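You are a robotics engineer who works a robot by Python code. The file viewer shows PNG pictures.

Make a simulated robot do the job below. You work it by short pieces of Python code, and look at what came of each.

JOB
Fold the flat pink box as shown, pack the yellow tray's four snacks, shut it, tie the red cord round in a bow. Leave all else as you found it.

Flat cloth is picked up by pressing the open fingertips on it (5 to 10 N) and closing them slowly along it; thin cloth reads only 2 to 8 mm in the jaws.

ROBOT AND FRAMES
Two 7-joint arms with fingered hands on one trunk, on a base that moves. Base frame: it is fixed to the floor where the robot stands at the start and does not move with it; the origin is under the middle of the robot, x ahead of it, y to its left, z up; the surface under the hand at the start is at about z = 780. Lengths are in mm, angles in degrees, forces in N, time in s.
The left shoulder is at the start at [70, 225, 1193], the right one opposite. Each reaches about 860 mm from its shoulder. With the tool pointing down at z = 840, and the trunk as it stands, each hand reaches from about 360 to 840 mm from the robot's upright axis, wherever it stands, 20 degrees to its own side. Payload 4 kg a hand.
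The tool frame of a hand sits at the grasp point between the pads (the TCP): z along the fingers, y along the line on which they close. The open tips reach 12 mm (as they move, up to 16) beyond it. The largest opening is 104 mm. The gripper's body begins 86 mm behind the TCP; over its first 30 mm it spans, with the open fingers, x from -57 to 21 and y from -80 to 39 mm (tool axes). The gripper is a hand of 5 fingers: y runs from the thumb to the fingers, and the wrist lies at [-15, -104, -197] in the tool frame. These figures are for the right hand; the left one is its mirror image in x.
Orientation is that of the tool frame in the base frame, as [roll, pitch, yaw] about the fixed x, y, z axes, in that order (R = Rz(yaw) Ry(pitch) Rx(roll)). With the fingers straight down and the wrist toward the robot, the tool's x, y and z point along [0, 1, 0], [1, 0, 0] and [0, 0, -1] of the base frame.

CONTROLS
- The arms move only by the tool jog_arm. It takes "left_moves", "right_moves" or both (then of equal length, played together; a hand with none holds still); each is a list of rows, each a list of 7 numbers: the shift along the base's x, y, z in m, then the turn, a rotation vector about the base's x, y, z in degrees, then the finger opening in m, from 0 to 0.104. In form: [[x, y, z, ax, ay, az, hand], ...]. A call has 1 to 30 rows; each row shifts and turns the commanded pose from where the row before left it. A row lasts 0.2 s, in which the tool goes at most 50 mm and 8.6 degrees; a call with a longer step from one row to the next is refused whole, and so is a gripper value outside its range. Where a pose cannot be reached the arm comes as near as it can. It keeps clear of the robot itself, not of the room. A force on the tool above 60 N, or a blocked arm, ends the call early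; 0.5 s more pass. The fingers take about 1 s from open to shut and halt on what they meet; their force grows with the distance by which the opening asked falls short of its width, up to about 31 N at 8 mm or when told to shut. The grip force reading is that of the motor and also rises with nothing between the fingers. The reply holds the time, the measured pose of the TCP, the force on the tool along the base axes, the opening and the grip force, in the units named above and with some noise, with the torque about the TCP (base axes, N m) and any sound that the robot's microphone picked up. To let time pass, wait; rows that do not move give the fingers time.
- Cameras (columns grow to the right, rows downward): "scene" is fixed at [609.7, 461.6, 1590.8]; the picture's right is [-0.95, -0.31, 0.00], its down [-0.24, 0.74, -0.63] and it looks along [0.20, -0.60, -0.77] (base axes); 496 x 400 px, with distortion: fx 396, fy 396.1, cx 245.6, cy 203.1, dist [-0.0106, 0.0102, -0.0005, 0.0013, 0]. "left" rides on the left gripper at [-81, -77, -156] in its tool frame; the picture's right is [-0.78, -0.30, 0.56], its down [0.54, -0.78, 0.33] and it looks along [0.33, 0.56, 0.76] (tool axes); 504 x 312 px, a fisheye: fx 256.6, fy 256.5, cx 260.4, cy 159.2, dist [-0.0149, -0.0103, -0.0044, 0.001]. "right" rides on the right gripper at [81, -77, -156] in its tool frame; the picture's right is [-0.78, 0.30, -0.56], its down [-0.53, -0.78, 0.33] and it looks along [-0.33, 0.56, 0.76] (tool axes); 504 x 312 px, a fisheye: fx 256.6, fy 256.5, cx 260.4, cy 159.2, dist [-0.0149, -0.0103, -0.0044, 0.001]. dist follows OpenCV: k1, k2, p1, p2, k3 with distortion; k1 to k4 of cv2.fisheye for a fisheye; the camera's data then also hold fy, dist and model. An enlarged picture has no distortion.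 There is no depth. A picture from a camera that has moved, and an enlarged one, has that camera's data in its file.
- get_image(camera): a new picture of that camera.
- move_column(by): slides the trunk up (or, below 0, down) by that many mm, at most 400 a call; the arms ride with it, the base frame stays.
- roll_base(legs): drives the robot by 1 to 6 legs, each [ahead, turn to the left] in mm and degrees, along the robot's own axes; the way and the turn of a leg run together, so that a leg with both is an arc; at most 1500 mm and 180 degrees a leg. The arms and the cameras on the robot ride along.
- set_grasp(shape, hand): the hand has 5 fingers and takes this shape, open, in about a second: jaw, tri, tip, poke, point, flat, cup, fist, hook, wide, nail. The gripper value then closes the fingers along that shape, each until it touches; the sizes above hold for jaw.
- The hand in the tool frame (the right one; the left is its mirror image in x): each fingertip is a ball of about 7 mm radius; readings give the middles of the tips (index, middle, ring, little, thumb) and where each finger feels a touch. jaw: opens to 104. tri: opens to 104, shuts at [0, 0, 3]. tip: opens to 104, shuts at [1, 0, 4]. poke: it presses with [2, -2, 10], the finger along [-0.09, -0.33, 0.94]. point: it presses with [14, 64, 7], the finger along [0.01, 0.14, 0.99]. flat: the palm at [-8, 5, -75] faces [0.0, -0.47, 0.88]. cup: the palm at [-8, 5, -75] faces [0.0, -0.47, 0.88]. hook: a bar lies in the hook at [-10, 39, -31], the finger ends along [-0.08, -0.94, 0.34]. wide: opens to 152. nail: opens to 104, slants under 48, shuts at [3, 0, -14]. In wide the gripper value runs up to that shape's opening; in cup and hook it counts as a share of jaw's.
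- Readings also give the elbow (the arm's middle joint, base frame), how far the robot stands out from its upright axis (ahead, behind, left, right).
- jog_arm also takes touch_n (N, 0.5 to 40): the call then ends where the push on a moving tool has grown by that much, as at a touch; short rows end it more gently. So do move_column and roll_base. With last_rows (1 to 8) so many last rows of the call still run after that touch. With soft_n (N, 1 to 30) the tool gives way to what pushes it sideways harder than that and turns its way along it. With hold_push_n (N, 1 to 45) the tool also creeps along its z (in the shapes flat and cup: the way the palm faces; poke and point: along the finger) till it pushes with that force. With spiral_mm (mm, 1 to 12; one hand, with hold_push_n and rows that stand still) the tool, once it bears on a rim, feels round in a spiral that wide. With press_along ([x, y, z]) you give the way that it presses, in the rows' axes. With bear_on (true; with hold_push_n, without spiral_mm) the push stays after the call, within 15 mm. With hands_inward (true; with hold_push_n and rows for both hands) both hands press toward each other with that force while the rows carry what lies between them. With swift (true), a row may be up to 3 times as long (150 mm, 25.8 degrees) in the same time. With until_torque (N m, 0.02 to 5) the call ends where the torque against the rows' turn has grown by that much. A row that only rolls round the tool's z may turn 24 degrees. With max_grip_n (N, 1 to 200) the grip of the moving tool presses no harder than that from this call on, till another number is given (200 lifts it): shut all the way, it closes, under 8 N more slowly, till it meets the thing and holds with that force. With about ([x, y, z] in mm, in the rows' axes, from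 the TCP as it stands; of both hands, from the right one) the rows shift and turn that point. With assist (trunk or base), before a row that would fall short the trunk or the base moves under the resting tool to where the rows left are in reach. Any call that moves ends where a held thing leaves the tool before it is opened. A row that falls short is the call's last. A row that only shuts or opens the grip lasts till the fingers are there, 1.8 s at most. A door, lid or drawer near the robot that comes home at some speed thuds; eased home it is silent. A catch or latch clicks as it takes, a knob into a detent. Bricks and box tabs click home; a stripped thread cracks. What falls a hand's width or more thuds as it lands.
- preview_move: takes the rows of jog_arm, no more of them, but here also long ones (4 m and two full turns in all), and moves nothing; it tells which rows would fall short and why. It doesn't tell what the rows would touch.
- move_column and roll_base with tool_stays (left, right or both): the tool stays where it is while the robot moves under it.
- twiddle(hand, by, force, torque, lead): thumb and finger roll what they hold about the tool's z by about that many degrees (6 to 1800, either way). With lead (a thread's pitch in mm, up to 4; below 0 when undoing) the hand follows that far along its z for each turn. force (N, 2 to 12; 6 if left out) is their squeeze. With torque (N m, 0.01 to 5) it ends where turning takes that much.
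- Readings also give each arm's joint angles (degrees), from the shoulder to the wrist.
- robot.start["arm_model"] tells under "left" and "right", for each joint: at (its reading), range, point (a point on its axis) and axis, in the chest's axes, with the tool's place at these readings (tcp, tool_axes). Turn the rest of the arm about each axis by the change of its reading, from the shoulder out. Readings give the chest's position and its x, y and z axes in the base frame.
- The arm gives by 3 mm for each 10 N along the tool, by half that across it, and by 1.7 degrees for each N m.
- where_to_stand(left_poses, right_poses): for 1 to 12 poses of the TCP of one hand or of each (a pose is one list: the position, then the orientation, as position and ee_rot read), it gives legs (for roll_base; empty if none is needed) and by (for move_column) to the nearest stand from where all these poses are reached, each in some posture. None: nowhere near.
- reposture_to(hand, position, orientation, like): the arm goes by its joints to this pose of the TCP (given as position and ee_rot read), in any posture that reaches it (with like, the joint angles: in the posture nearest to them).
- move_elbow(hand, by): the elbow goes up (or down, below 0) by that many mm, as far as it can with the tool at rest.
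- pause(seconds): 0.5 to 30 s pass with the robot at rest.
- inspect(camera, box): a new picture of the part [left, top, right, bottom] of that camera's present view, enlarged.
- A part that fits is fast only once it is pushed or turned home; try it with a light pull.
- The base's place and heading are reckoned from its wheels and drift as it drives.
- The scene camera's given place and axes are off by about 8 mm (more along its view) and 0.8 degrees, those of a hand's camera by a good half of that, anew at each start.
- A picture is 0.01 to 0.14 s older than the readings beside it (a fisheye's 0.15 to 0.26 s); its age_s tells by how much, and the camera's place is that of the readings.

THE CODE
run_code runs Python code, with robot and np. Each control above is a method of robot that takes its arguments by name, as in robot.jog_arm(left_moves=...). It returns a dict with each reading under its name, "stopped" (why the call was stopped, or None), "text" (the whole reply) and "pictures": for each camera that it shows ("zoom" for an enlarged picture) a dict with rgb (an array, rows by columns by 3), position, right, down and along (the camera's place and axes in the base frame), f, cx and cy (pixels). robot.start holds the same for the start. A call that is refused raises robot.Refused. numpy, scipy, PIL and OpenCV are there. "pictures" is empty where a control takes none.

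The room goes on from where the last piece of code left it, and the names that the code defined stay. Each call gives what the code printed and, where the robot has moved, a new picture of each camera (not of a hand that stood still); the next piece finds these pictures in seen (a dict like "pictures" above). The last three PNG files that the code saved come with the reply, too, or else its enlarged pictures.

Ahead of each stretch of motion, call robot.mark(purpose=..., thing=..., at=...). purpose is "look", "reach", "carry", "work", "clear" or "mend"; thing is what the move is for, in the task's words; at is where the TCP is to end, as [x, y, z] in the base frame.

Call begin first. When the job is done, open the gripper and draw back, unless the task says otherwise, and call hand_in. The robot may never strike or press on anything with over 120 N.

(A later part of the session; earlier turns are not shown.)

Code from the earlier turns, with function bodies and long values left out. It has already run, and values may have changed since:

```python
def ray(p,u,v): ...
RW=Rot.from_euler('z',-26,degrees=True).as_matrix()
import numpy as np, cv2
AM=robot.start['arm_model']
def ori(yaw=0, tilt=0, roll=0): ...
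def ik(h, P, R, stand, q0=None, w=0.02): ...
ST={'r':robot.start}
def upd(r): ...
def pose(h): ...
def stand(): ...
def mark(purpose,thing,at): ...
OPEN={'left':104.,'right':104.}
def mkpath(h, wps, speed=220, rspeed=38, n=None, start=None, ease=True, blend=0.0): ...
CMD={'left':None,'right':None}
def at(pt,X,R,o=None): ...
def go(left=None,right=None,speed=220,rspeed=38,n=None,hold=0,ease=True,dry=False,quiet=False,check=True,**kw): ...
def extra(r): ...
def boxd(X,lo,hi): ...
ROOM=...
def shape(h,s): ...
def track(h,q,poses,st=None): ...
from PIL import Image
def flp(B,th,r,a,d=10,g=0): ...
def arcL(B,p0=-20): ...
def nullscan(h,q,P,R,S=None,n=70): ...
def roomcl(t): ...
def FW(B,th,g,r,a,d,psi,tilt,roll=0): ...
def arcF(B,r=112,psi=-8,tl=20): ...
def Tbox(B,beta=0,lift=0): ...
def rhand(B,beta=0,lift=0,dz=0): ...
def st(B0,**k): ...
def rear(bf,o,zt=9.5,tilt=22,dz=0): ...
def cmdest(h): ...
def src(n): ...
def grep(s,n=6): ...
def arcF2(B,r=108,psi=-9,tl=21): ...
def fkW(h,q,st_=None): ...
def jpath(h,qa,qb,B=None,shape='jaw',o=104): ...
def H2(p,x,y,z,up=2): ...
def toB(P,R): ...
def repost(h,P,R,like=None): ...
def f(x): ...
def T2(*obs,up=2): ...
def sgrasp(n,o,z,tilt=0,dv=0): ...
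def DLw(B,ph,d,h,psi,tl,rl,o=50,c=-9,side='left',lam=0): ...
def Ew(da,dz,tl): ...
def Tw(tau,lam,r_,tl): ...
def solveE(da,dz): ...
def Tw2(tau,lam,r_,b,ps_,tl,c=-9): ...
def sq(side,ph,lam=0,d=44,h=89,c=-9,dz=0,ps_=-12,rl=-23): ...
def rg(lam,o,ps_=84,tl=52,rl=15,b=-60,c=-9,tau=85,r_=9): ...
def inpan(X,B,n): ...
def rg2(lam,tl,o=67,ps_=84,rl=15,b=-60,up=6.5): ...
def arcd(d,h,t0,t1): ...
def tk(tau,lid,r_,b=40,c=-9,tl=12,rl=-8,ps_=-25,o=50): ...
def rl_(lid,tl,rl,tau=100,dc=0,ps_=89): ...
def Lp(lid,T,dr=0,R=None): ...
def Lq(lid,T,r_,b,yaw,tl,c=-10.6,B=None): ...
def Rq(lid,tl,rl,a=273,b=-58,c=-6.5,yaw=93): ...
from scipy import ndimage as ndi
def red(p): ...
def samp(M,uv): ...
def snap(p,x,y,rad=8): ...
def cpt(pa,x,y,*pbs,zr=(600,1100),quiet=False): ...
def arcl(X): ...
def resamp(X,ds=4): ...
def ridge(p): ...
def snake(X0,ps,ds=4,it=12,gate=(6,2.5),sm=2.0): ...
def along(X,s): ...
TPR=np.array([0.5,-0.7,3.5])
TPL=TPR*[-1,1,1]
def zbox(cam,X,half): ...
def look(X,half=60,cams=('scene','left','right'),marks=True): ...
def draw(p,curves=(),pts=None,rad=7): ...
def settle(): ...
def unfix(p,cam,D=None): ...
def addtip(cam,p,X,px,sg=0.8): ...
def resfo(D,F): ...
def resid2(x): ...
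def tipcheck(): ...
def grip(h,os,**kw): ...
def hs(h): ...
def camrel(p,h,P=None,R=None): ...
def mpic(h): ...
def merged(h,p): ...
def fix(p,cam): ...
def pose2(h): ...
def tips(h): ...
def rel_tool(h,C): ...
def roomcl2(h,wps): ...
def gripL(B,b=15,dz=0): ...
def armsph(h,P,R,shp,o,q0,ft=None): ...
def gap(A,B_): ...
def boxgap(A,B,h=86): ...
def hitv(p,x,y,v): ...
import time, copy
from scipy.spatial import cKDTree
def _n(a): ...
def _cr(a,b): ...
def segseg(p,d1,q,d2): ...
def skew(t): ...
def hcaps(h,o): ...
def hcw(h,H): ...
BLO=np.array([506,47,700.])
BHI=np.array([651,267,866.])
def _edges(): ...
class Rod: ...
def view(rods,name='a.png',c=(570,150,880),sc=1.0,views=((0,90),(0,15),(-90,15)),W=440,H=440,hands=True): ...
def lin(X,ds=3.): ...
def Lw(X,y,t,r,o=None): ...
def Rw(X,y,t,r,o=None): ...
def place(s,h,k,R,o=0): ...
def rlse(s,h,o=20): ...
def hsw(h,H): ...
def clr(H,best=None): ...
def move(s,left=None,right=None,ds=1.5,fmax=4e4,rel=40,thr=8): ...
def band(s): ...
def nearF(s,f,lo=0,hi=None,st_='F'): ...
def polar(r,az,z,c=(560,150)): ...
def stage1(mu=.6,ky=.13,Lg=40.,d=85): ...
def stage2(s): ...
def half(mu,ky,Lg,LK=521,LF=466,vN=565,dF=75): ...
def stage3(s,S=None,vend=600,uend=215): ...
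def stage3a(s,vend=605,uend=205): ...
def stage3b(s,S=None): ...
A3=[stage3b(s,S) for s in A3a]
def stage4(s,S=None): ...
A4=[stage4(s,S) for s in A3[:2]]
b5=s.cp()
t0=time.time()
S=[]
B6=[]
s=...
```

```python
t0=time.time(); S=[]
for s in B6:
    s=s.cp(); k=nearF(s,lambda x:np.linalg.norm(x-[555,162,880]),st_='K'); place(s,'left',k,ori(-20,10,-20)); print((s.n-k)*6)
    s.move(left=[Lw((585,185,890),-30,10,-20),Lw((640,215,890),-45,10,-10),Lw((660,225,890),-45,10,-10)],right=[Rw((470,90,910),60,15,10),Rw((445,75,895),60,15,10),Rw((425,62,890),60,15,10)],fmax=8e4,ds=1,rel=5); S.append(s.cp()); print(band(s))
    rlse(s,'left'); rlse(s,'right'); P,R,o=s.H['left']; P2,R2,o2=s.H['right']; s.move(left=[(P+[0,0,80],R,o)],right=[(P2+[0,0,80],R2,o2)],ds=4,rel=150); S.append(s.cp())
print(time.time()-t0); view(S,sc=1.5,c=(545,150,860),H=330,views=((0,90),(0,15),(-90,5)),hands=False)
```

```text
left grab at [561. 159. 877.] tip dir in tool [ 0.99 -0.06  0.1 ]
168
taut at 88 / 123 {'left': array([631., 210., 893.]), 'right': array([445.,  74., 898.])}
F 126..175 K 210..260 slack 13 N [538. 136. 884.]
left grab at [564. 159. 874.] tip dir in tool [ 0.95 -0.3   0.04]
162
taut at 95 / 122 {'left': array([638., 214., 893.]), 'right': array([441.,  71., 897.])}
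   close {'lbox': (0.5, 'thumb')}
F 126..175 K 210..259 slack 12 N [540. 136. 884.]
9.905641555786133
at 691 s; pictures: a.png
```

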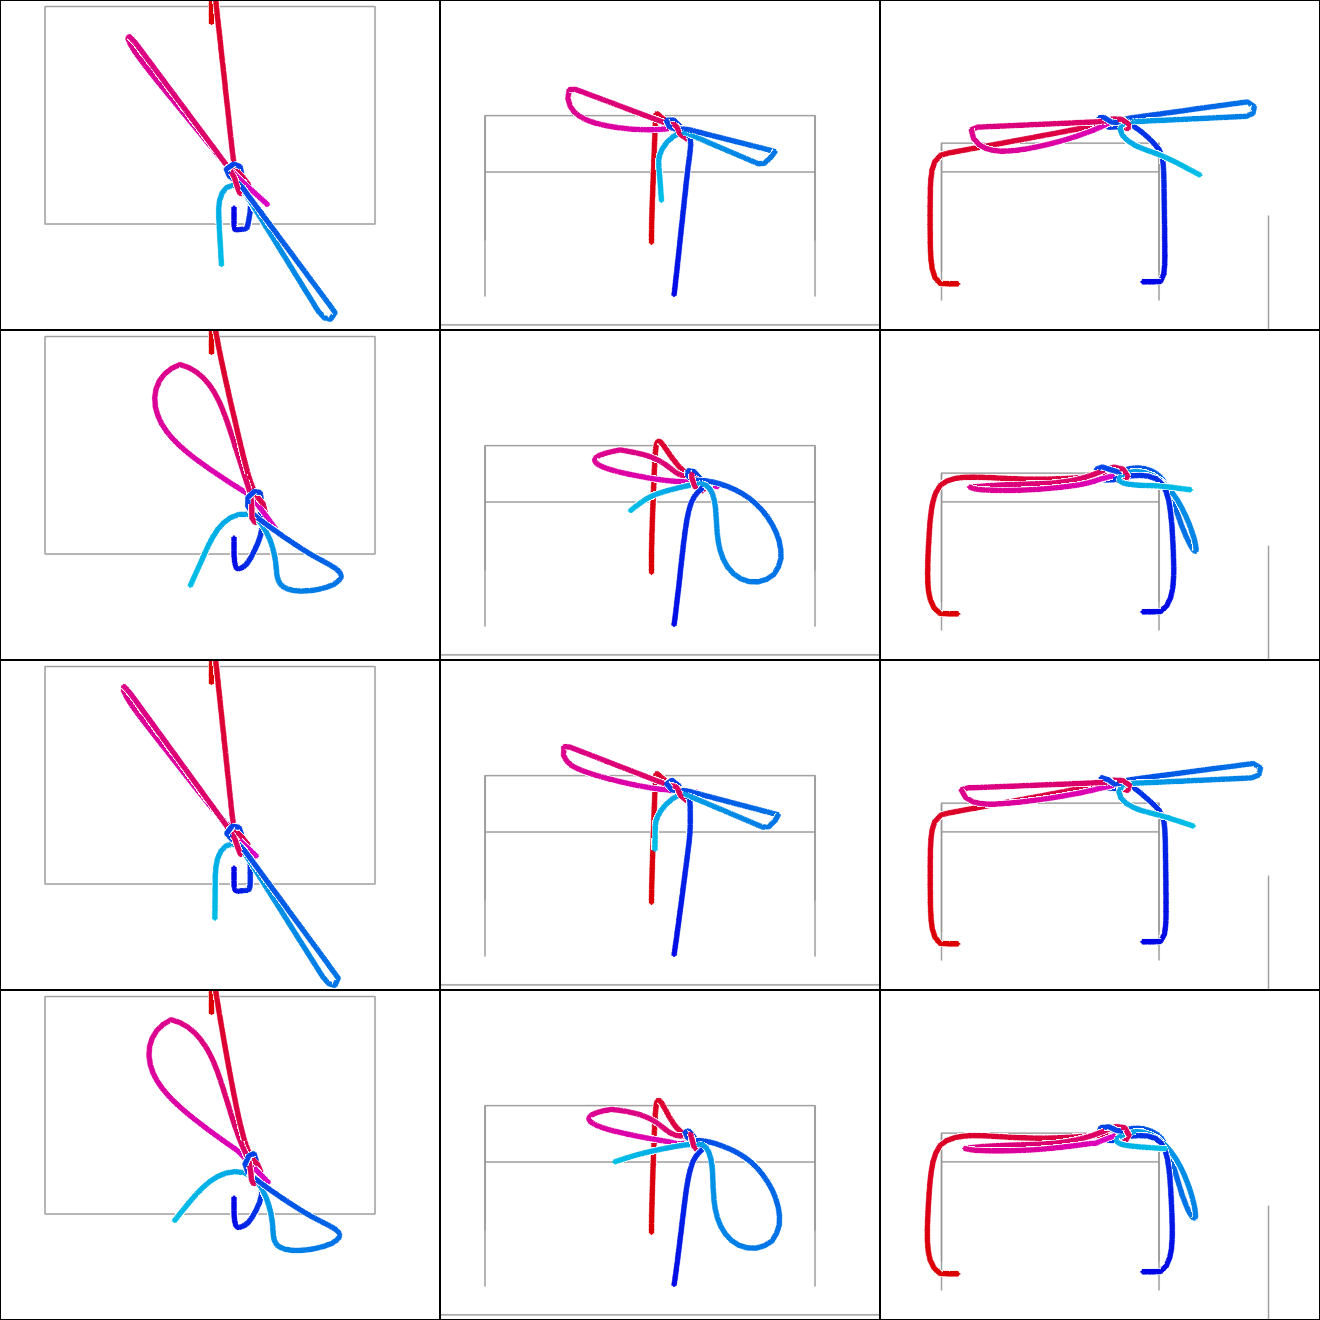

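```python
KL=[((419,130,525),(-25,20,-50)),((480,125,1030),(-40,20,-20)),((690,120,875),(-50,25,-10)),((468,150,815),(-10,30,-35)),((400,400,905),(0,10,-10)),((410,165,1070),(25,10,-10)),((405,160,920),(25,10,-10)),((605,205,882),(-105,10,-25)),((690,250,910),(-85,10,-10)),((490,220,855),(-70,10,20)),((528,150,884),(0,10,-45)),((640,215,890),(-45,10,-10))]
KR=[((468,120,820),(15,25,42)),((680,100,825),(45,10,35)),((715,-60,900),(45,10,10)),((490,245,1020),(25,15,15)),((450,305,810),(20,20,15)),((468,90,795),(15,25,25)),((483,190,825),(-10,25,20)),((480,105,930),(40,15,10)),((430,65,890),(40,15,10))]
print(np.array(AM['left']['range']).T)
for stn in [stand(),(0,10,15.5,1193),(-40,0,15.5,1193),(0,10,15.5,1120)]:
    print(np.round(stn))
    for h,KK,f in(('left',KL,Lw),('right',KR,Rw)):
        for X,o in KK:
            P,R,_=f(X,*o); q,e,el,wr=ik(h,P,R,stn); print('  ',h[0],X,'e %.0f'%e if e>1 else '   ',np.round(q).astype(int),np.round(el).astype(int))
```

```text
[[ -66.  -23. -147.    2. -164. -115. -172.]
 [ 170.  147.  147.  144.  164.  115.  172.]]
[  94.   37.   16. 1193.]
   l (419, 130, 525)     [  5   1 -10  34 104 -55 -84] [146 288 866]
   l (480, 125, 1030)     [ 28  13 -23 132  56 -89  16] [244 384 917]
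   l (690, 120, 875)     [ 36   1 -25  73  61 -63 -40] [305 323 939]
   l (468, 150, 815)     [-19  17 -23 122  29 -28  14] [ -8 332 887]
   l (400, 400, 905)     [-15  28  20 139  50 -79   2] [  4 414 910]
   l (410, 165, 1070) e 23 [ 106   16  -85  142   72 -113  135] [ 380  424 1283]
   l (405, 160, 920) e 15 [  -2    0  -55  142  -42 -106   44] [107 257 863]
   l (605, 205, 882) e 4 [  73   -9  -45    7   83 -110  -92] [ 421  294 1114]
   l (690, 250, 910) e 2 [ 77  -3 -32   7  77 -95 -90] [ 421  333 1137]
   l (490, 220, 855)     [  7  19 -17 122  54 -80 -60] [130 387 884]
   l (528, 150, 884)     [  3  14 -22 121  36 -60  34] [115 350 872]
   l (640, 215, 890)     [ 37   9 -21  85  55 -82 -28] [292 370 942]
   r (468, 120, 820)     [-29   9 -27 126 -22 -28  63] [  96 -239  897]
   r (680, 100, 825)     [ 24  16 -13  83  63 -65  -8] [ 387 -208  911]
   r (715, -60, 900)     [ 23  30  -1  99  56 -78 -15] [ 389 -284  936]
   r (490, 245, 1020)     [  32   -8  -50  126   -8 -106   48] [384 -54 926]
   r (450, 305, 810)     [ -5 -14 -52 100 -47 -59  56] [181 -74 877]
   r (468, 90, 795)     [-29  10 -29 127 -33 -36  58] [  95 -246  900]
   r (483, 190, 825)     [-10  -9 -52 108 -70 -74  83] [ 159 -108  873]
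   r (480, 105, 930) e 6 [  5  13 -29 142  12 -87  21] [ 283 -211  872]
   r (430, 65, 890) e 36 [-12  19 -24 142  15 -70  15] [ 203 -272  882]
[   0.   10.   16. 1193.]
   l (419, 130, 525) e 17 [ 26  -1 -20   7 118 -54 -92] [164 277 904]
   l (480, 125, 1030)     [ 37  11 -22 112  59 -84   5] [194 357 944]
   l (690, 120, 875)     [ 58  -7 -16  31  68 -60 -62] [ 296  275 1034]
   l (468, 150, 815)     [ -3  14 -23 108  36 -32  12] [ -9 316 871]
   l (400, 400, 905)     [  4  31   7 122  46 -78   4] [  2 421 913]
   l (410, 165, 1070)     [  85   26  -74  135   47 -113  107] [ 265  451 1172]
   l (405, 160, 920)     [  11    2  -41  133  -23 -102   45] [ 82 265 872]
   l (605, 205, 882) e 68 [ 77  -6 -64   7 101 -99 -94] [ 330  280 1131]
   l (690, 250, 910) e 66 [ 80  -1 -57   7 102 -81 -92] [ 328  311 1145]
   l (490, 220, 855)     [ 22  16 -18 102  57 -79 -66] [116 362 904]
   l (528, 150, 884)     [ 18  11 -21 103  42 -58  28] [104 331 889]
   l (640, 215, 890)     [ 53   3 -18  53  56 -76 -43] [ 270  327 1011]
   r (468, 120, 820)     [-10   9 -26 115 -12 -34  62] [  99 -238  868]
   r (680, 100, 825)     [ 43  10 -14  51  66 -62 -22] [ 370 -177  969]
   r (715, -60, 900)     [ 40  25  -8  73  55 -73 -23] [ 365 -262  976]
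   r (490, 245, 1020)     [ 40  -7 -41 109   0 -94  45] [326 -80 952]
   r (450, 305, 810)     [ 11 -15 -45  88 -36 -57  56] [171 -71 887]
   r (468, 90, 795)     [-11   9 -28 116 -21 -41  54] [  95 -242  869]
   r (483, 190, 825)     [  6 -10 -46  96 -58 -74  83] [ 152 -105  874]
   r (480, 105, 930)     [ 17  12 -26 126  19 -82  19] [ 253 -217  889]
   r (430, 65, 890)     [  2  16 -23 135  17 -76  15] [ 177 -261  874]
[ -40.    0.   16. 1193.]
   l (419, 130, 525) e 32 [ 29  -1 -22   7 119 -50 -89] [140 268 913]
   l (480, 125, 1030)     [ 41  10 -21 103  60 -83   0] [174 344 959]
   l (690, 120, 875) e 18 [ 71  -9 -43   7 104 -51 -76] [ 284  256 1100]
   l (468, 150, 815)     [  4  13 -23 101  40 -32   9] [-11 308 871]
   l (400, 400, 905)     [ 12  30   3 114  45 -77   3] [ -2 418 920]
   l (410, 165, 1070)     [  76   25  -65  128   39 -113   93] [ 224  433 1125]
   l (405, 160, 920)     [  17    3  -38  127  -17 -100   46] [ 72 267 881]
   l (605, 205, 882) e 95 [ 78  -6 -61   7  98 -95 -95] [ 291  274 1136]
   l (690, 250, 910) e 93 [ 80  -1 -55   7  99 -76 -93] [ 288  301 1147]
   l (490, 220, 855)     [ 28  14 -18  92  58 -78 -70] [110 349 917]
   l (528, 150, 884)     [ 24   9 -21  93  45 -57  25] [ 98 321 902]
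   l (640, 215, 890)     [ 66  -2 -15  27  57 -70 -55] [ 268  302 1074]
   r (468, 120, 820)     [ -3   8 -26 109  -8 -34  61] [  97 -235  865]
   r (680, 100, 825)     [ 57   6 -12  26  69 -59 -35] [ 370 -153 1028]
   r (715, -60, 900)     [ 49  22 -10  59  54 -70 -29] [ 354 -248 1004]
   r (490, 245, 1020)     [ 43  -7 -39 101   3 -89  43] [300 -86 966]
   r (450, 305, 810)     [ 17 -16 -43  81 -32 -55  55] [162 -69 898]
   r (468, 90, 795)     [ -4   9 -27 110 -17 -41  53] [  93 -239  865]
   r (483, 190, 825)     [ 12 -11 -44  90 -54 -72  83] [ 146 -103  882]
   r (480, 105, 930)     [ 22  12 -25 118  22 -79  17] [ 238 -216  900]
   r (430, 65, 890)     [  8  15 -22 128  20 -75  14] [ 170 -259  879]
[   0.   10.   16. 1120.]
   l (419, 130, 525)     [ 10   3 -12  47  95 -53 -62] [ 77 281 799]
   l (480, 125, 1030)     [ 48  11 -21 112  63 -90  13] [237 367 915]
   l (690, 120, 875)     [ 59  -6 -19  43  65 -65 -49] [297 286 967]
   l (468, 150, 815)     [  1  15 -22 119  30 -44  23] [ 10 325 799]
   l (400, 400, 905)     [ 15  31  10 126  49 -92   8] [ 50 436 853]
   l (410, 165, 1070)     [  97   26  -69  131   61 -113  106] [ 264  449 1164]
   l (405, 160, 920)     [  69   26  -78  137   29 -113  103] [ 250  444 1016]
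   l (605, 205, 882) e 61 [  83   -6  -65    7  105 -105  -90] [ 335  282 1091]
   l (690, 250, 910) e 61 [ 85  -1 -51   7  97 -87 -88] [ 331  313 1106]
   l (490, 220, 855)     [ 29  16 -17 107  59 -87 -57] [148 375 851]
   l (528, 150, 884)     [ 24  12 -21 109  42 -68  37] [136 344 832]
   l (640, 215, 890)     [ 58   3 -19  58  57 -82 -36] [283 336 962]
   r (468, 120, 820)     [ -6  10 -28 126 -10 -48  61] [ 126 -236  793]
   r (680, 100, 825)     [ 45  12 -14  62  63 -69 -11] [ 379 -186  906]
   r (715, -60, 900)     [ 46  25  -8  77  54 -81 -18] [ 386 -261  928]
   r (490, 245, 1020)     [  52   -7  -40  109    8 -103   49] [370 -64 933]
   r (450, 305, 810)     [ 17 -15 -48  96 -30 -70  52] [201 -62 824]
   r (468, 90, 795)     [ -6  10 -29 127 -17 -55  50] [ 122 -239  793]
   r (483, 190, 825)     [ 12 -11 -49 105 -53 -85  74] [184 -93 809]
   r (480, 105, 930)     [ 29  12 -26 129  24 -94  24] [ 311 -198  846]
   r (430, 65, 890)     [ 14  16 -23 140  21 -91  22] [ 242 -240  814]
at 691 s; pictures: none, as the robot has not moved
```

```python
def pclear(h,wps,other=None,q0=None,start=None,o0=None,stn=None,speed=130,detail=False):
    q=np.array(ST['r'][h+'_joint angles'] if q0 is None else q0,float); cur=start or pose(h); sv=OPEN[h]
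    if o0 is not None: OPEN[h]=o0
    try: _,pa=mkpath(h,wps,start=cur,speed=speed,rspeed=40,ease=False)
    finally: OPEN[h]=sv
    tr=track(h,q,[x[:2] for x in pa],stn); best={}; stn=stn or stand(); rg=np.array(AM[h]['range'])
    def put(k,d,nm=''):
        if d<best.get(k,(1e9,))[0]: best[k]=(round(float(d)),nm)
    for H,(q,e,el,wr,sh) in zip(pa,tr):
        n,X,r=hsw(h,H); X=np.r_[X,np.linspace(sh,el,8),np.linspace(el,wr,9)[1:]]; r=np.r_[r,[58]*8,np.linspace(52,40,8)]; n=n+['upper']*8+['fore']*8
        for nm,(lo,hi) in list(ROOM.items())+[('box',(BLO-[3,0,0],BHI))]:
            d=boxd(X,lo,hi)-r; put('door' if nm=='handle' else nm,d.min(),n[d.argmin()])
        put('reach',-e); m=np.minimum(q-rg[:,0],rg[:,1]-q); put('joint',m.min(),'q%d'%(m.argmin()+1))
        d=_n(X[:-16,:2]-np.array(stn[:2]))-r[:-16]-130; put('trunk',d.min(),n[d.argmin()])
        if other is not None: d=_n(X[:,None]-other[3][None])-r[:,None]-other[4][None]; i,j=np.unravel_index(d.argmin(),d.shape); put('other',d.min(),n[i]+'/'+other[2][j])
    return {k:v for k,v in best.items() if v[0]<100},tr[-1][0].round(),tr[-1][2].round()
def now(h,H=None,q0=None):
    P,R=pose(h) if H is None else H[:2]; return armsph(h,P,R,'tip',OPEN[h] if H is None or H[2] is None else H[2],ST['r'][h+'_joint angles'] if q0 is None else q0)
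rng=np.random.default_rng(0); Xl=np.array([419,130,535.]); Rp=ori(-25,20,-50)
def mk(p): return [Lw(p[:3],*p[3:6],14),Lw(p[6:9],*p[9:12],14),Lw(p[12:15],*p[15:18],14),at(TPL,Xl-Rp[:,2]*30,Rp,14)]
def cost(p):
    b,q,el=pclear('left',mk(p),o0=14,speed=220); g=lambda k:b.get(k,(100,))[0]; L=np.sum(_n(np.diff(np.r_[[pose('left')[0]],[w[0] for w in mk(p)]],axis=0)))
    return max(0,55-g('door'))*2+max(0,25-g('table'))*3+max(0,10-g('box'))*3-g('reach')*5+max(0,8-g('joint'))*3+max(0,30-g('trunk'))+L*.05+.05*np.abs(np.diff(np.r_[[[-80,28,0]],p.reshape(3,6)[:,3:],[[-25,20,-50]]],axis=0)).sum()
p=np.array([520,270,900,-70,25,-10, 400,170,830,-50,25,-30, 360,150,690,-30,25,-45.]); c=cost(p); t0=time.time()
while time.time()-t0<35:
    p2=p+rng.normal(size=18)*np.tile([15,20,15,8,8,8],3)*(rng.random(18)<.3); c2=cost(p2)
    if c2<c: p,c=p2,c2
print(c,p.reshape(3,6).round(),pclear('left',mk(p),o0=14)); pB=p.copy()
```

```text
38.69605665377094 [[521. 270. 900. -89.  23. -14.]
 [389. 142. 848. -62.  23. -39.]
 [314. 140. 715. -31.  18. -37.]] ({'door': (57, 'upper'), 'table': (27, 'little'), 'box': (13, 'index'), 'reach': (0, ''), 'joint': (25, 'q6'), 'trunk': (72, 'cam')}, array([  2.,  12., -28.,  49., 119., -48., -77.]), array([113., 338., 869.]))
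at 691 s; pictures: none, as the robot has not moved
```

```python
mark('reach','red cord',Xl)
PR,RR=pose('right')
go(left=[(np.array([570,310,885.]),ori(-82,26,-4),None),Lw((500,250,895),-86,23,-16)],right=[(PR+np.array([3,4,20.]),RR,None)],speed=160)
shape('left','tip'); print(OPEN)
Rp=ori(-25,12,-50); Xl=np.array([419,130,530.])
wps=[Lw((389,142,848),-62,23,-39,30),Lw((320,140,715),-31,18,-37,14),at(TPL,Xl-Rp[:,2]*35,Rp,14)]
print(pclear('left',wps)); go(left=wps,dry=True)
```

```text
L [502.2 252.3 898.6] ytr [-86.3  23.  -15.7] F [0.1 0.6 0. ] w 0.0 g 0.1 el [244 489 987] q [ 40  33 -39  86 108 -87 -58]
R [ 726.3  248.8 1214.6] ytr [60.2 44.6  5.3] F [-0.9  0.3 -0.7] w 5.8 g 3.8 el [ 524 -140 1065] q [ 64  13 -32  91  49 -54   8]
left tip 93.7 [[-0.7, 59.1, 1.8], [9.3, -4.6, -47.9], [24.6, -6.5, -55.8], [36.0, -8.6, -61.9], [-2.5, -55.9, 3.9]]
{'left': 104.0, 'right': 0.0}
({'door': (61, 'upper'), 'table': (25, 'little'), 'box': (17, 'little'), 'reach': (0, ''), 'joint': (29, 'q4'), 'trunk': (72, 'cam')}, array([  7.,  14., -33.,  47., 113., -49., -68.]), array([137., 352., 874.]))
14 rows: every row is in reach
at 695 s; pictures: scene, right, left
```

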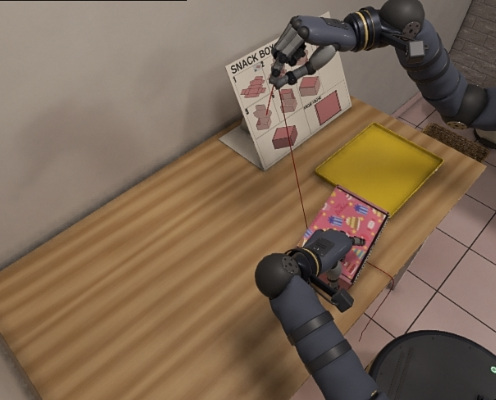

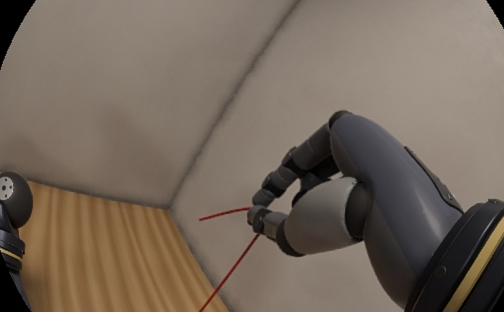

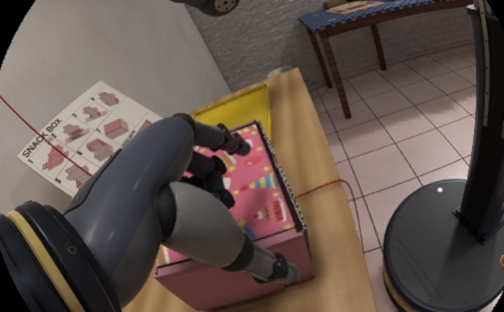

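```python
ps=look([420,130,600],half=260,cams=('scene','left'),marks=False)
X0=np.array([[500,141,782],[460,134,783],[432,131,782],[421,130,765],[419,130,700],[419,130,600],[419,130,500],[419,130,430]])
CF=snake(lin(X0),ps,gate=(12,3))
for p in ps: draw(p,[CF],pts=[])
print(CF[::8].round(1))
```

```text
len 418 seen [101   0] of 107 rms [0.08 0.  ]
[[500.7 136.5 781.6]
 [468.  134.3 784.8]
 [440.2 127.6 777.9]
 [426.5 124.3 757.1]
 [423.7 127.4 725.8]
 [423.3 130.5 693.7]
 [424.  131.  662. ]
 [424.7 130.3 630. ]
 [425.  130.3 598. ]
 [425.4 131.  566. ]
 [425.9 131.2 533.9]
 [425.5 130.3 502. ]
 [426.3 129.  470.1]
 [427.5 128.8 436.8]]
at 697 s; pictures: a.png, b.png
```

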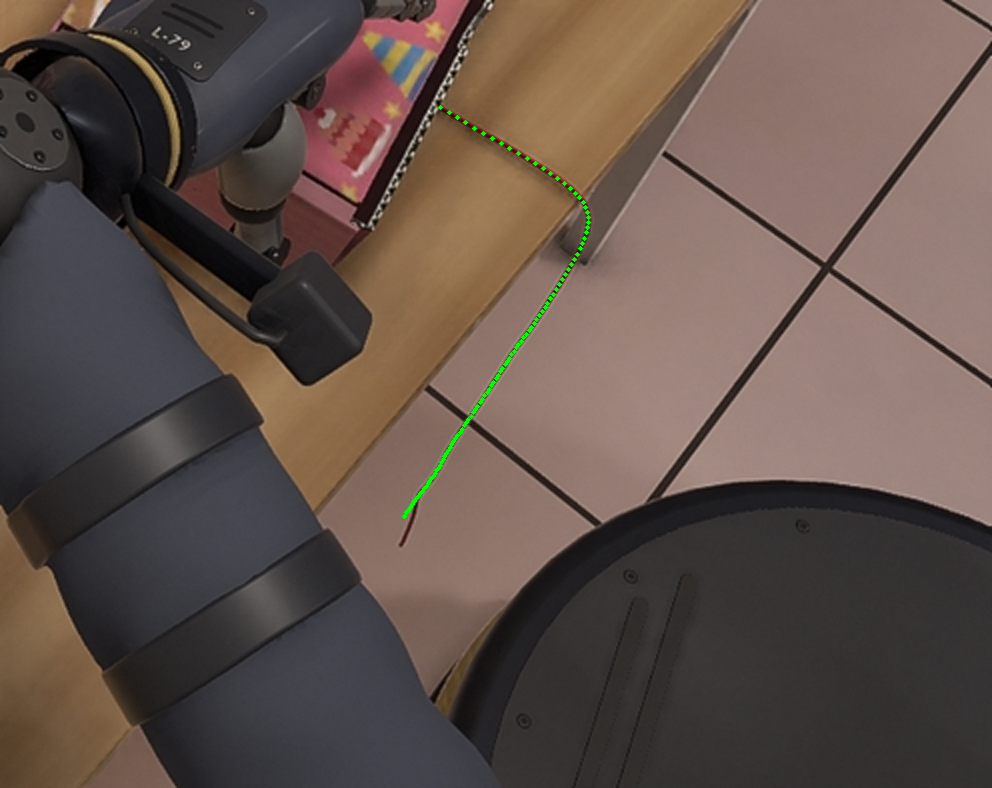

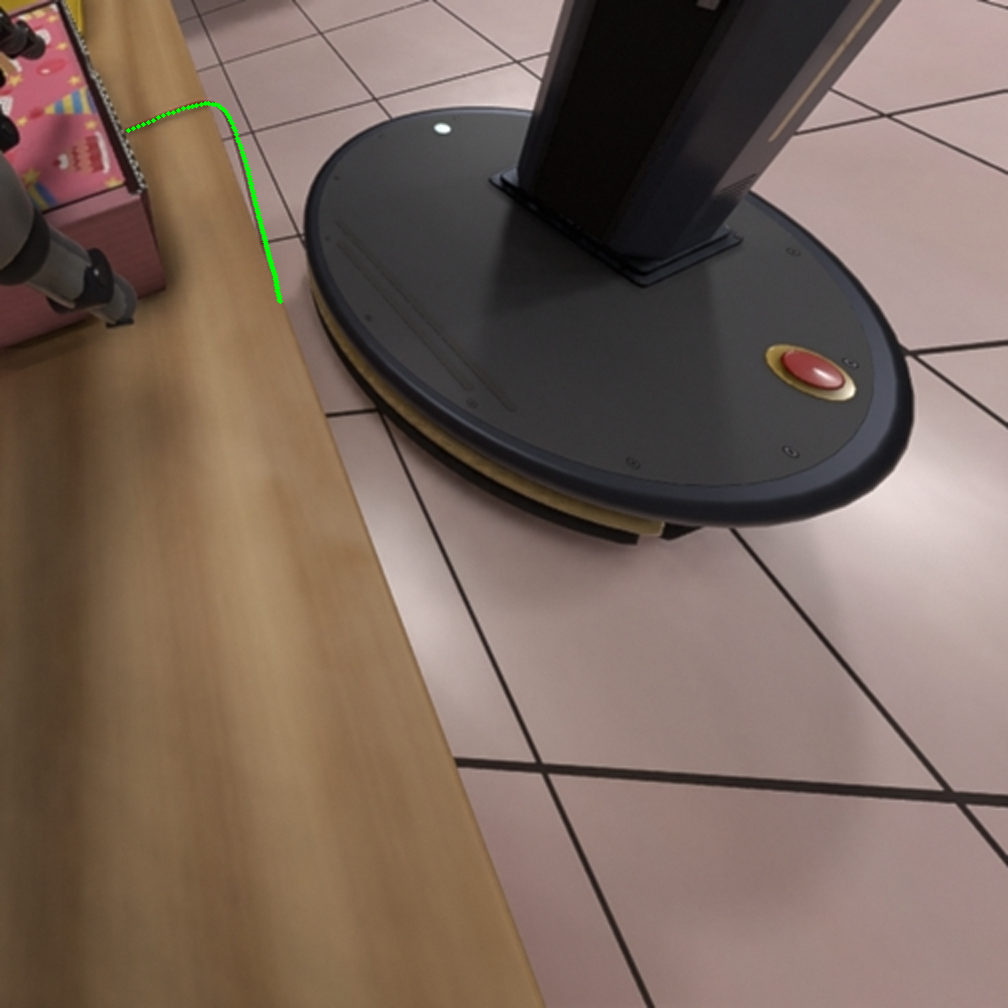

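```python
src('ridge'); src('red'); src('fix'); src('pose2'); src('tips')
print(len(ridge(ps[1])[0]),red(ps[1]).max())
```

```text
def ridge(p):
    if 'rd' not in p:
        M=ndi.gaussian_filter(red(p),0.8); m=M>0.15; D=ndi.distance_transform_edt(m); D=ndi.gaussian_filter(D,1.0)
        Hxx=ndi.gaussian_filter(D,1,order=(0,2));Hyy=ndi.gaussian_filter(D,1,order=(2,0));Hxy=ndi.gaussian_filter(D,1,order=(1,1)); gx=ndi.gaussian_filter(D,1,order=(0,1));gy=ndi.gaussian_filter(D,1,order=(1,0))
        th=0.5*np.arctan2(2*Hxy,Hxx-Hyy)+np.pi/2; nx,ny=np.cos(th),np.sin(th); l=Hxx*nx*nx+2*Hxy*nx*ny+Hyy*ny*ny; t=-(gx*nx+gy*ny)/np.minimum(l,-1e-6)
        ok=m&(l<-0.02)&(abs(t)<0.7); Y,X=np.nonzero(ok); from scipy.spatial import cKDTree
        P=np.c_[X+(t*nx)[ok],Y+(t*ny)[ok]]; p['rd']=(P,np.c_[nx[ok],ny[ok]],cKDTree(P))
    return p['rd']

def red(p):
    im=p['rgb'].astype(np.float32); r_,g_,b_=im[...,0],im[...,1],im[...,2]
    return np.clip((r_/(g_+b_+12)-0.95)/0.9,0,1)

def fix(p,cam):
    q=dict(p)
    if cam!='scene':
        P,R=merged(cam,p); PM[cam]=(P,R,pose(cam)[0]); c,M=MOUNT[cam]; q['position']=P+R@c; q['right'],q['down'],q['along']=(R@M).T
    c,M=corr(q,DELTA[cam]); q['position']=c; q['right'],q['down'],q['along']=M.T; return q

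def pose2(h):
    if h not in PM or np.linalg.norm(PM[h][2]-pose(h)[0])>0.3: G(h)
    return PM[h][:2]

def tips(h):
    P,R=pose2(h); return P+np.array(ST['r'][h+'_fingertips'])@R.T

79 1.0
at 697 s; pictures: none, as the robot has not moved
```

```python
ridge_old=ridge
def ridge(p):
    if 'rd2' not in p:
        im=p['rgb'].astype(np.float32); M=np.log((im[...,0]+10)/(0.5*(im[...,1]+im[...,2])+10)); best=None
        for sg in(1.2,2.,3.2,5.):
            f=lambda o:ndi.gaussian_filter(M,sg,order=o); Hxx,Hyy,Hxy,gx,gy=f((0,2)),f((2,0)),f((1,1)),f((0,1)),f((1,0))
            th=0.5*np.arctan2(2*Hxy,Hxx-Hyy)+np.pi/2; nx,ny=np.cos(th),np.sin(th); l=Hxx*nx*nx+2*Hxy*nx*ny+Hyy*ny*ny; t=-(gx*nx+gy*ny)/np.minimum(l,-1e-7); sc=-l*sg**1.6*(abs(t)<sg*.9)
            cur=np.stack([sc,t,nx,ny,f((0,0))]); best=cur if best is None else np.where(sc>best[0],cur,best)
        sc,t,nx,ny,lv=best; ok=(sc>0.045)&(abs(t)<0.65)&(lv>0.38); Y,X=np.nonzero(ok); P=np.c_[X+(t*nx)[ok],Y+(t*ny)[ok]]; p['rd2']=(P,np.c_[nx[ok],ny[ok]],cKDTree(P)); p['rs']=sc[ok]
    return p['rd2']
def showridge(p):
    im=cv2.resize(p['rgb'],None,fx=2,fy=2,interpolation=cv2.INTER_CUBIC).copy()
    for q in ridge(p)[0]: cv2.circle(im,tuple(np.round((q+.5)*2-.5).astype(int).tolist()),1,(0,255,0),-1)
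    Image.fromarray(im).save(p['name'])
CF=snake(lin(X0),ps,gate=(12,3)); print(CF[::8].round(1))
for p in ps: showridge(p)
```

```text
len 433 seen [107  21] of 107 rms [0.2  0.46]
[[499.6 133.7 777.9]
 [467.4 136.6 788. ]
 [440.2 129.8 781.5]
 [426.9 123.9 757.9]
 [424.  125.4 725.5]
 [423.4 130.1 693.6]
 [423.9 133.3 662. ]
 [424.6 131.4 630. ]
 [425.9 122.4 600. ]
 [427.6 108.1 567.4]
 [429.1 100.2 527.9]
 [428.2 111.7 493.3]
 [426.5 125.4 468.7]
 [426.  124.9 439.4]]
at 697 s; pictures: a.png, b.png
```

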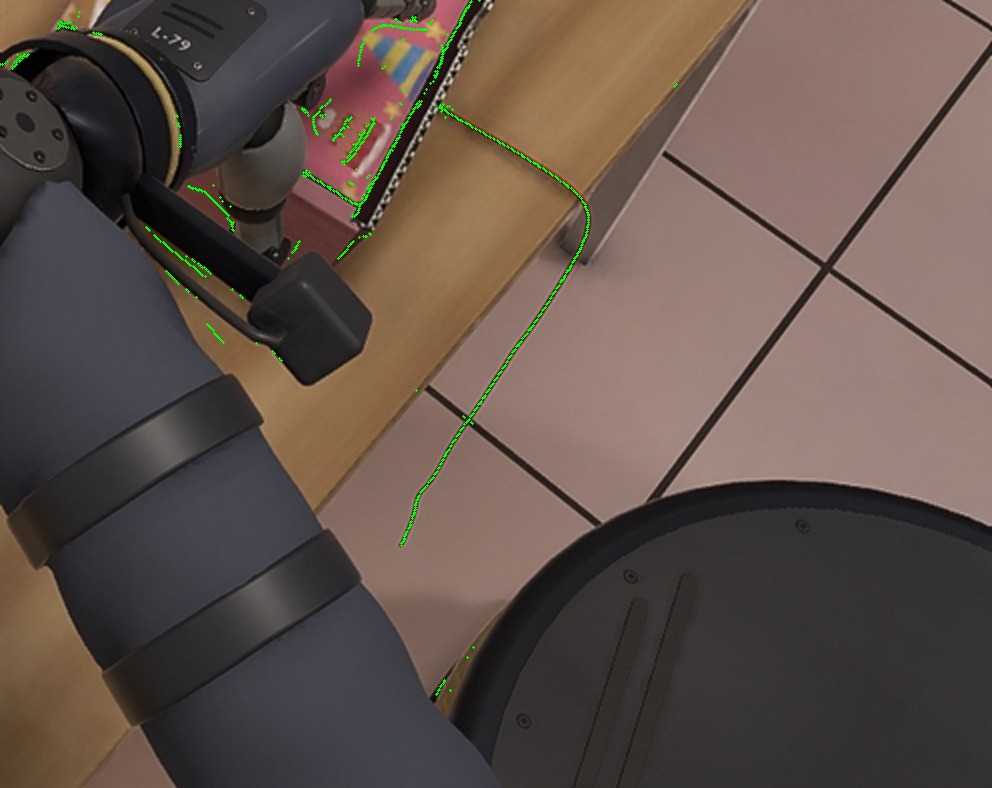

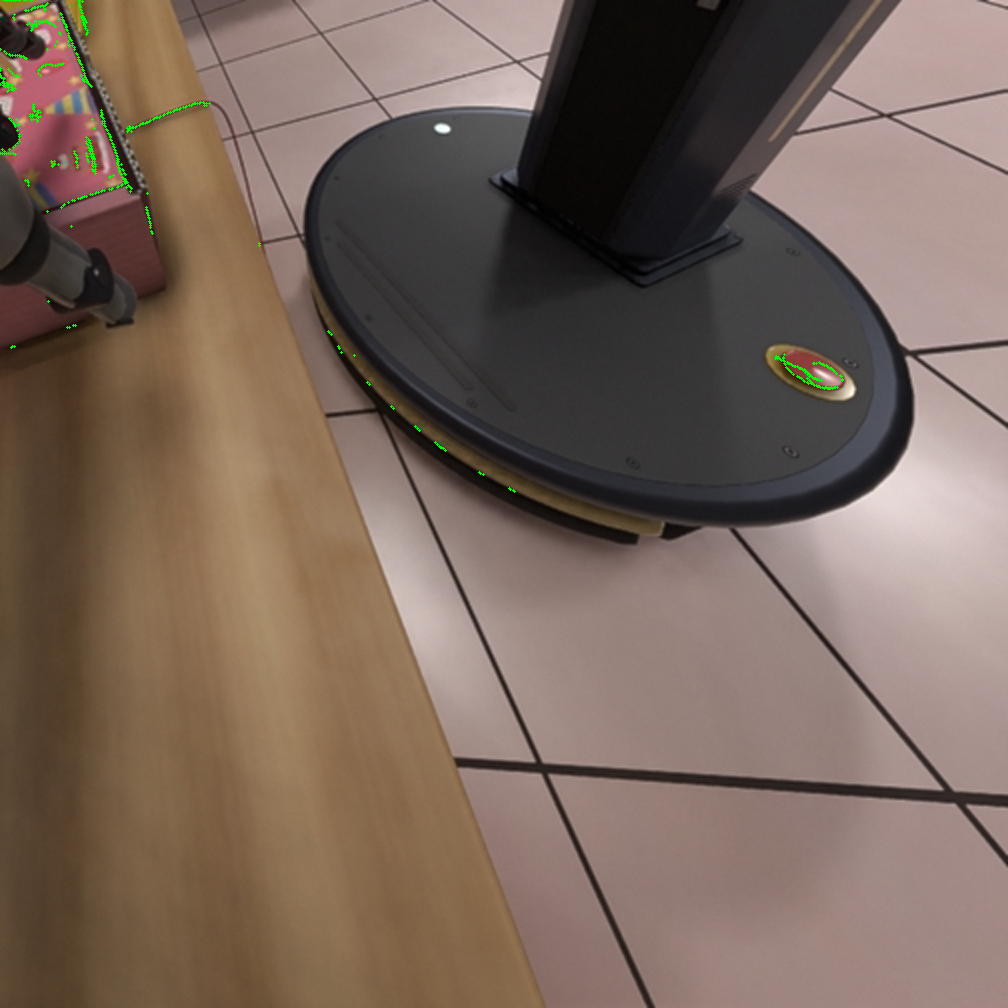

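```python
d=ray(ps[0],(403+.5)/2-.5,(545+.5)/2-.5); print('tip',ps[0]['position']+d*(128-ps[0]['position'][1])/d[1])
Xl=np.array([423,128,525.]); mark('reach','red cord',Xl)
go(left=[Lw((389,142,848),-62,23,-39,30),Lw((322,140,715),-31,18,-37,14),Lw((370,160,610),-25,12,-48,14)],speed=200); settle()
pA=look(Xl,half=120,cams=('scene','left'))
go(left=[at(TPL,Xl-Rp[:,2]*28,Rp,14)],speed=150); settle()
ps=look(Xl,half=70,cams=('scene','left'))
```

```text
tip [419.92912588 128.         396.52048182]
L [372.3 162.7 611.1] ytr [-25.4  12.4 -48.4] F [ 0.5 -0.6  0.4] w 13.4 g 0.0 el [ 51 400 894] q [ -5  27 -37  78 109 -39 -54]
L [428.9 152.3 543.8] ytr [-25.   12.1 -50.3] F [-0.1 -0.6  0.5] w 12.8 g 0.2 el [152 341 873] q [  9  11 -33  42 114 -50 -71]
at 702 s; pictures: scene, left, a.png, b.png
```

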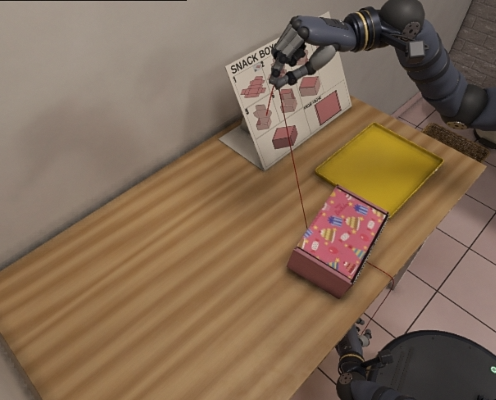

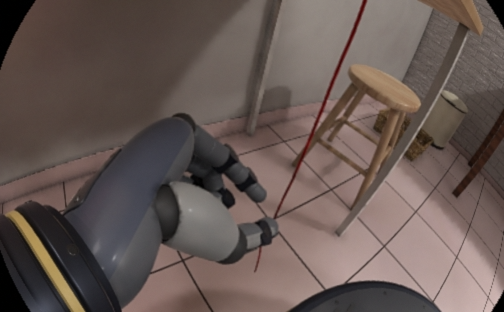

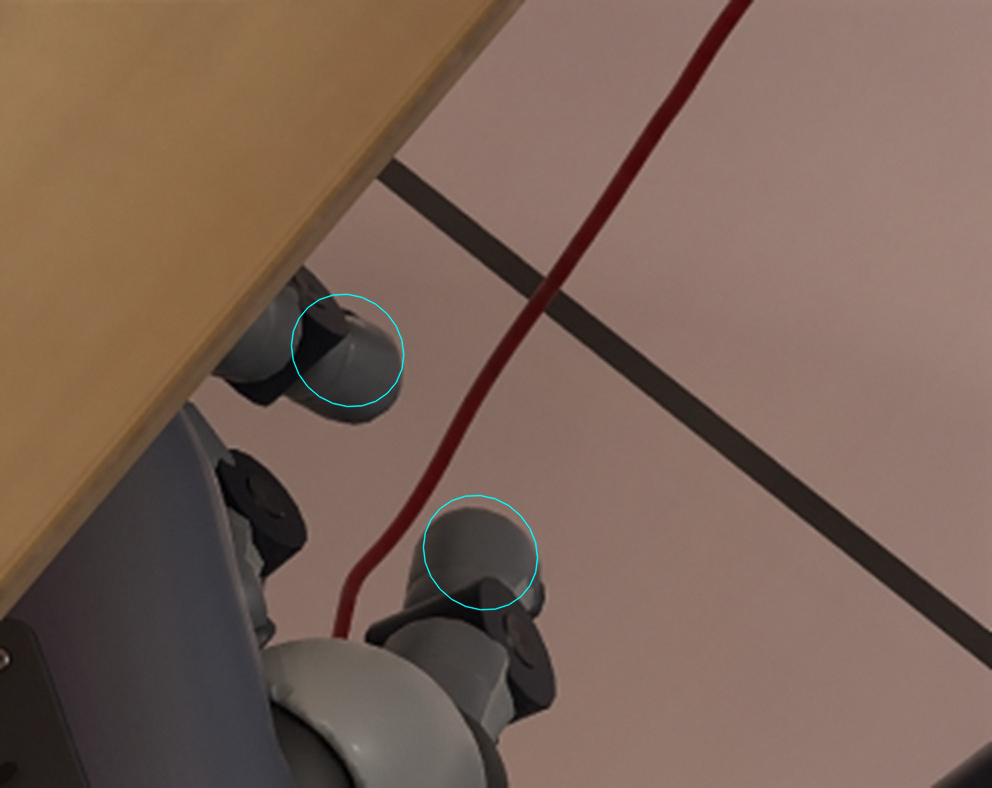

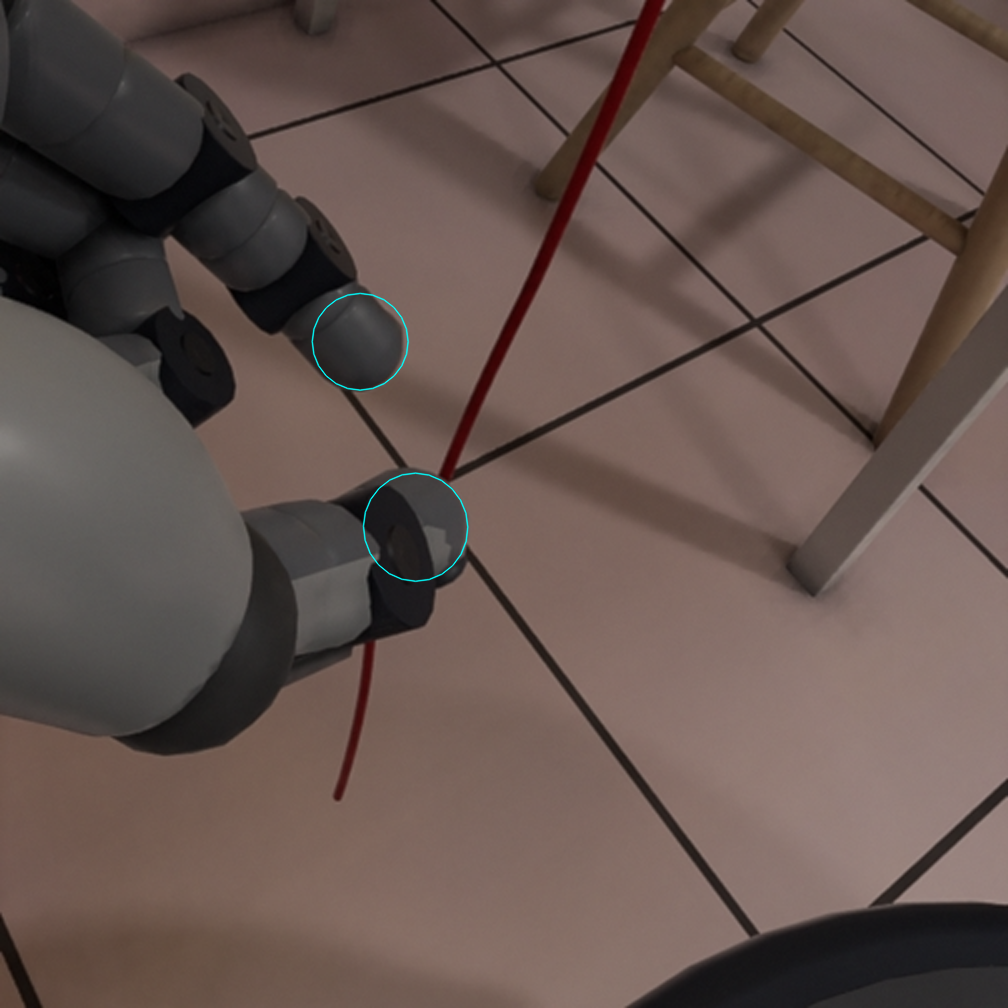

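```python
X0=np.array([[423,128,640],[423,128,560],[423,128,480]])
CF=snake(lin(X0),ps+pA,gate=(10,2.5)); print(CF[::5].round(1))
print(snake(CF,[ps[1],pA[1]])[::5].round(1))
off=rel_tool('left',CF)
for p in ps: draw(p,[CF])
```

```text
len 160 seen [41 27 33 32] of 41 rms [0.12 0.31 0.21 0.23]
[[424.2 132.5 639.9]
 [424.6 132.3 615.5]
 [424.8 131.8 598.7]
 [424.9 132.1 582. ]
 [425.3 132.1 561.5]
 [425.9 131.6 540.2]
 [425.7 131.7 520.8]
 [425.3 132.1 501.7]
 [425.7 129.8 479.8]]
len 160 seen [26 34] of 41 rms [0.1  0.14]
[[423.8 132.9 639.8]
 [425.5 131.3 617. ]
 [426.8 129.6 598.5]
 [427.6 128.2 580.6]
 [427.3 129.  560.2]
 [426.8 130.6 539. ]
 [426.5 130.9 519. ]
 [428.1 129.7 499.9]
 [432.3 126.7 481.1]]
left cord at tool offset [-10.6   3.9  12.6] s 98 dir [ 0.76 -0.11  0.64] W [ -0.8 -16.9   0.8]
at 702 s; pictures: a.png, b.png
```

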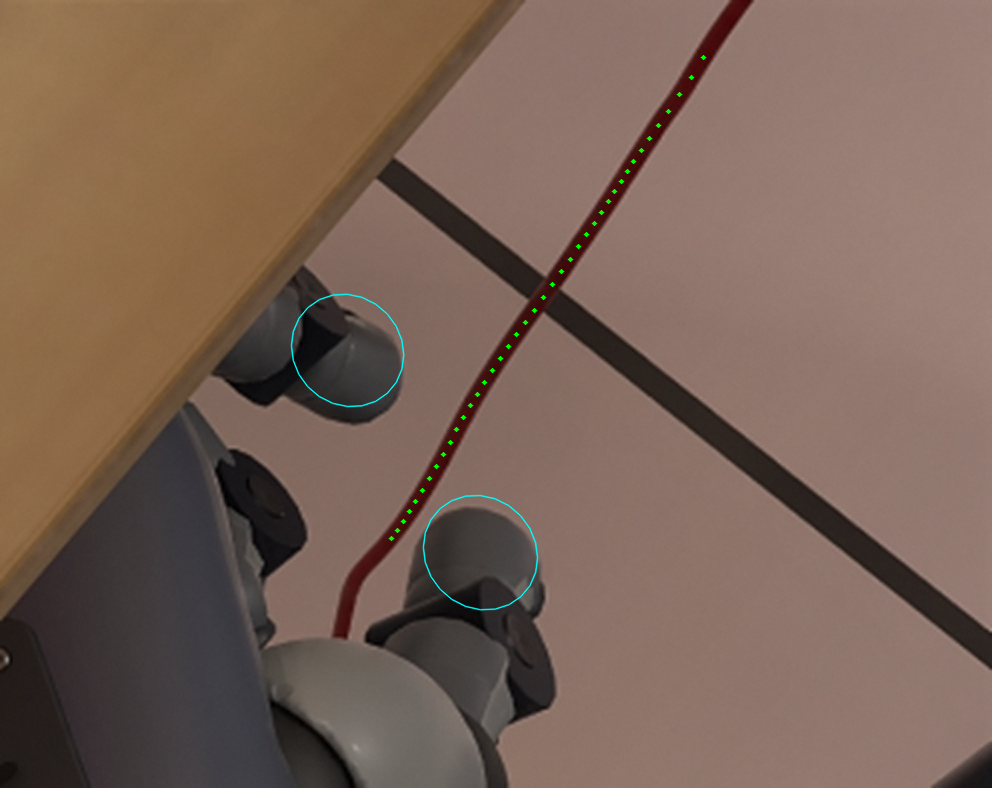

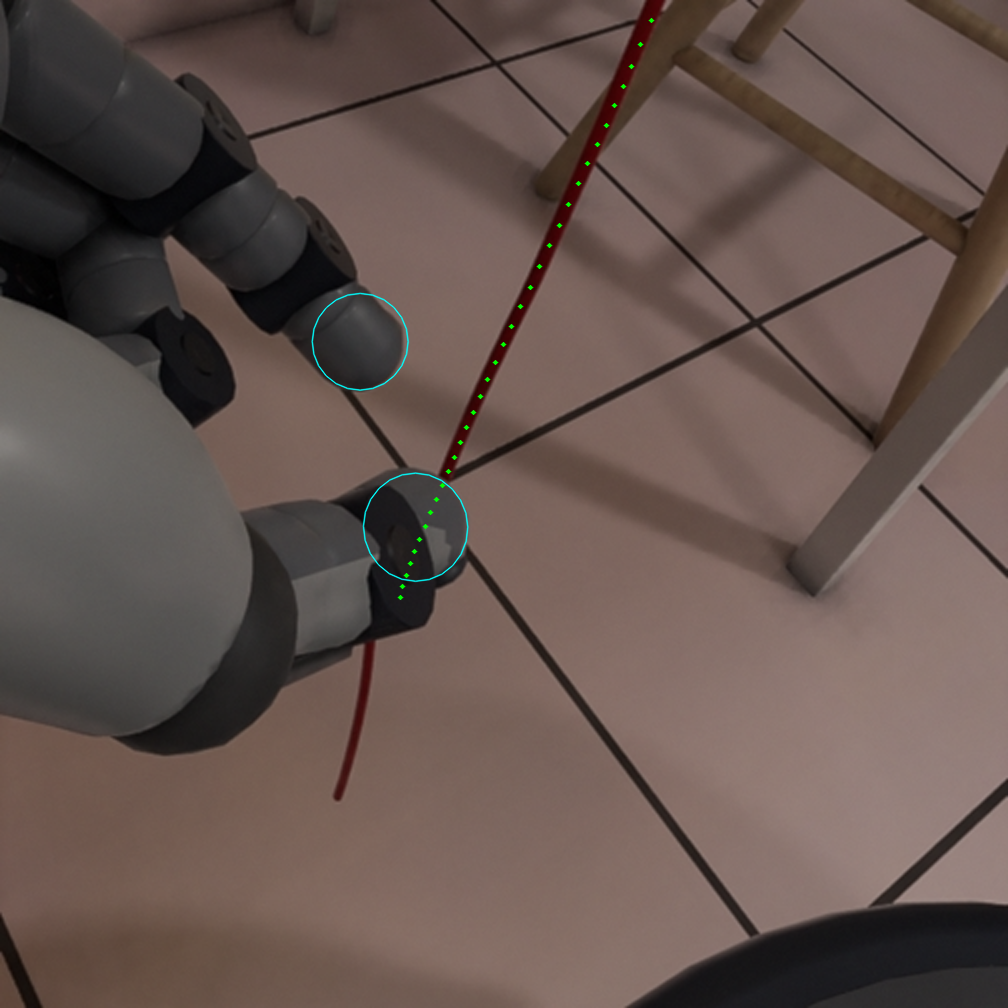

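```python
src('rowsW'); src('upd'); src('extra')
def nudge(h,dW,speed=60,o=None,**kw):
    dW=np.array(dW,float); n=max(1,int(np.ceil(np.linalg.norm(dW)/(speed*.2)))); o=OPEN[h] if o is None else o
    r=upd(robot.jog_arm(**{h+'_moves':[[*(RW@dW/n/1000),0,0,0,o/1000]]*n},**kw)); extra(r); OPEN[h]=o
    if CMD[h] is not None: CMD[h]=(CMD[h][0]+dW,CMD[h][1]) if not r['stopped'] else None
    settle(); return r
def deep(h,C,d=1.3):
    # shift that puts the cord d mm on the palm side of the tips' middle
    off=rel_tool(h,C); P,R=pose2(h); Y=lin(C,.5); m=P+R@(TPR if h=='right' else TPL)+off; i=_n(Y-m).argmin(); t=Y[min(i+5,len(Y)-1)]-Y[max(i-5,0)]; t/=_n(t); nrm=np.cross(t,R[:,1]); nrm/=_n(nrm); nrm*=np.sign(nrm@R[:,2]); return off+nrm*d
dW=deep('left',CF)+[0,-.5,-18]; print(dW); nudge('left',dW)
ps=look([426,131,522],half=55,cams=('scene','left')); CF=snake(lin([[426,131,580],[426,131,490]]),ps,gate=(6,2.5)); print(deep('left',CF))
```

```text
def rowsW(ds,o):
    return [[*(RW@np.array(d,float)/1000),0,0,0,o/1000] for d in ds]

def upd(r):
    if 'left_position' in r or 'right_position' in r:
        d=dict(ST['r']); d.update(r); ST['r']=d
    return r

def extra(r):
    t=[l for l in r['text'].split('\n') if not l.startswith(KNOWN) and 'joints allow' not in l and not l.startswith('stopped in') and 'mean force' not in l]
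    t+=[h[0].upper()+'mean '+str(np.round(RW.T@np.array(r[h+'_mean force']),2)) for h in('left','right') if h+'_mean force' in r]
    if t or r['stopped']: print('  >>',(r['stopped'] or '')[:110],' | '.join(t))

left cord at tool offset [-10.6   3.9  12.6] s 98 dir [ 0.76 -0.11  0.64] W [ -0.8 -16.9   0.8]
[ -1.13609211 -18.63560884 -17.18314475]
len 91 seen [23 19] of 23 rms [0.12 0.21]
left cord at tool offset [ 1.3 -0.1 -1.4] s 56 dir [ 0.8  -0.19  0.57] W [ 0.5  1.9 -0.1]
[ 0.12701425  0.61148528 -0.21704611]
at 704 s; pictures: scene, left, a.png, b.png
```

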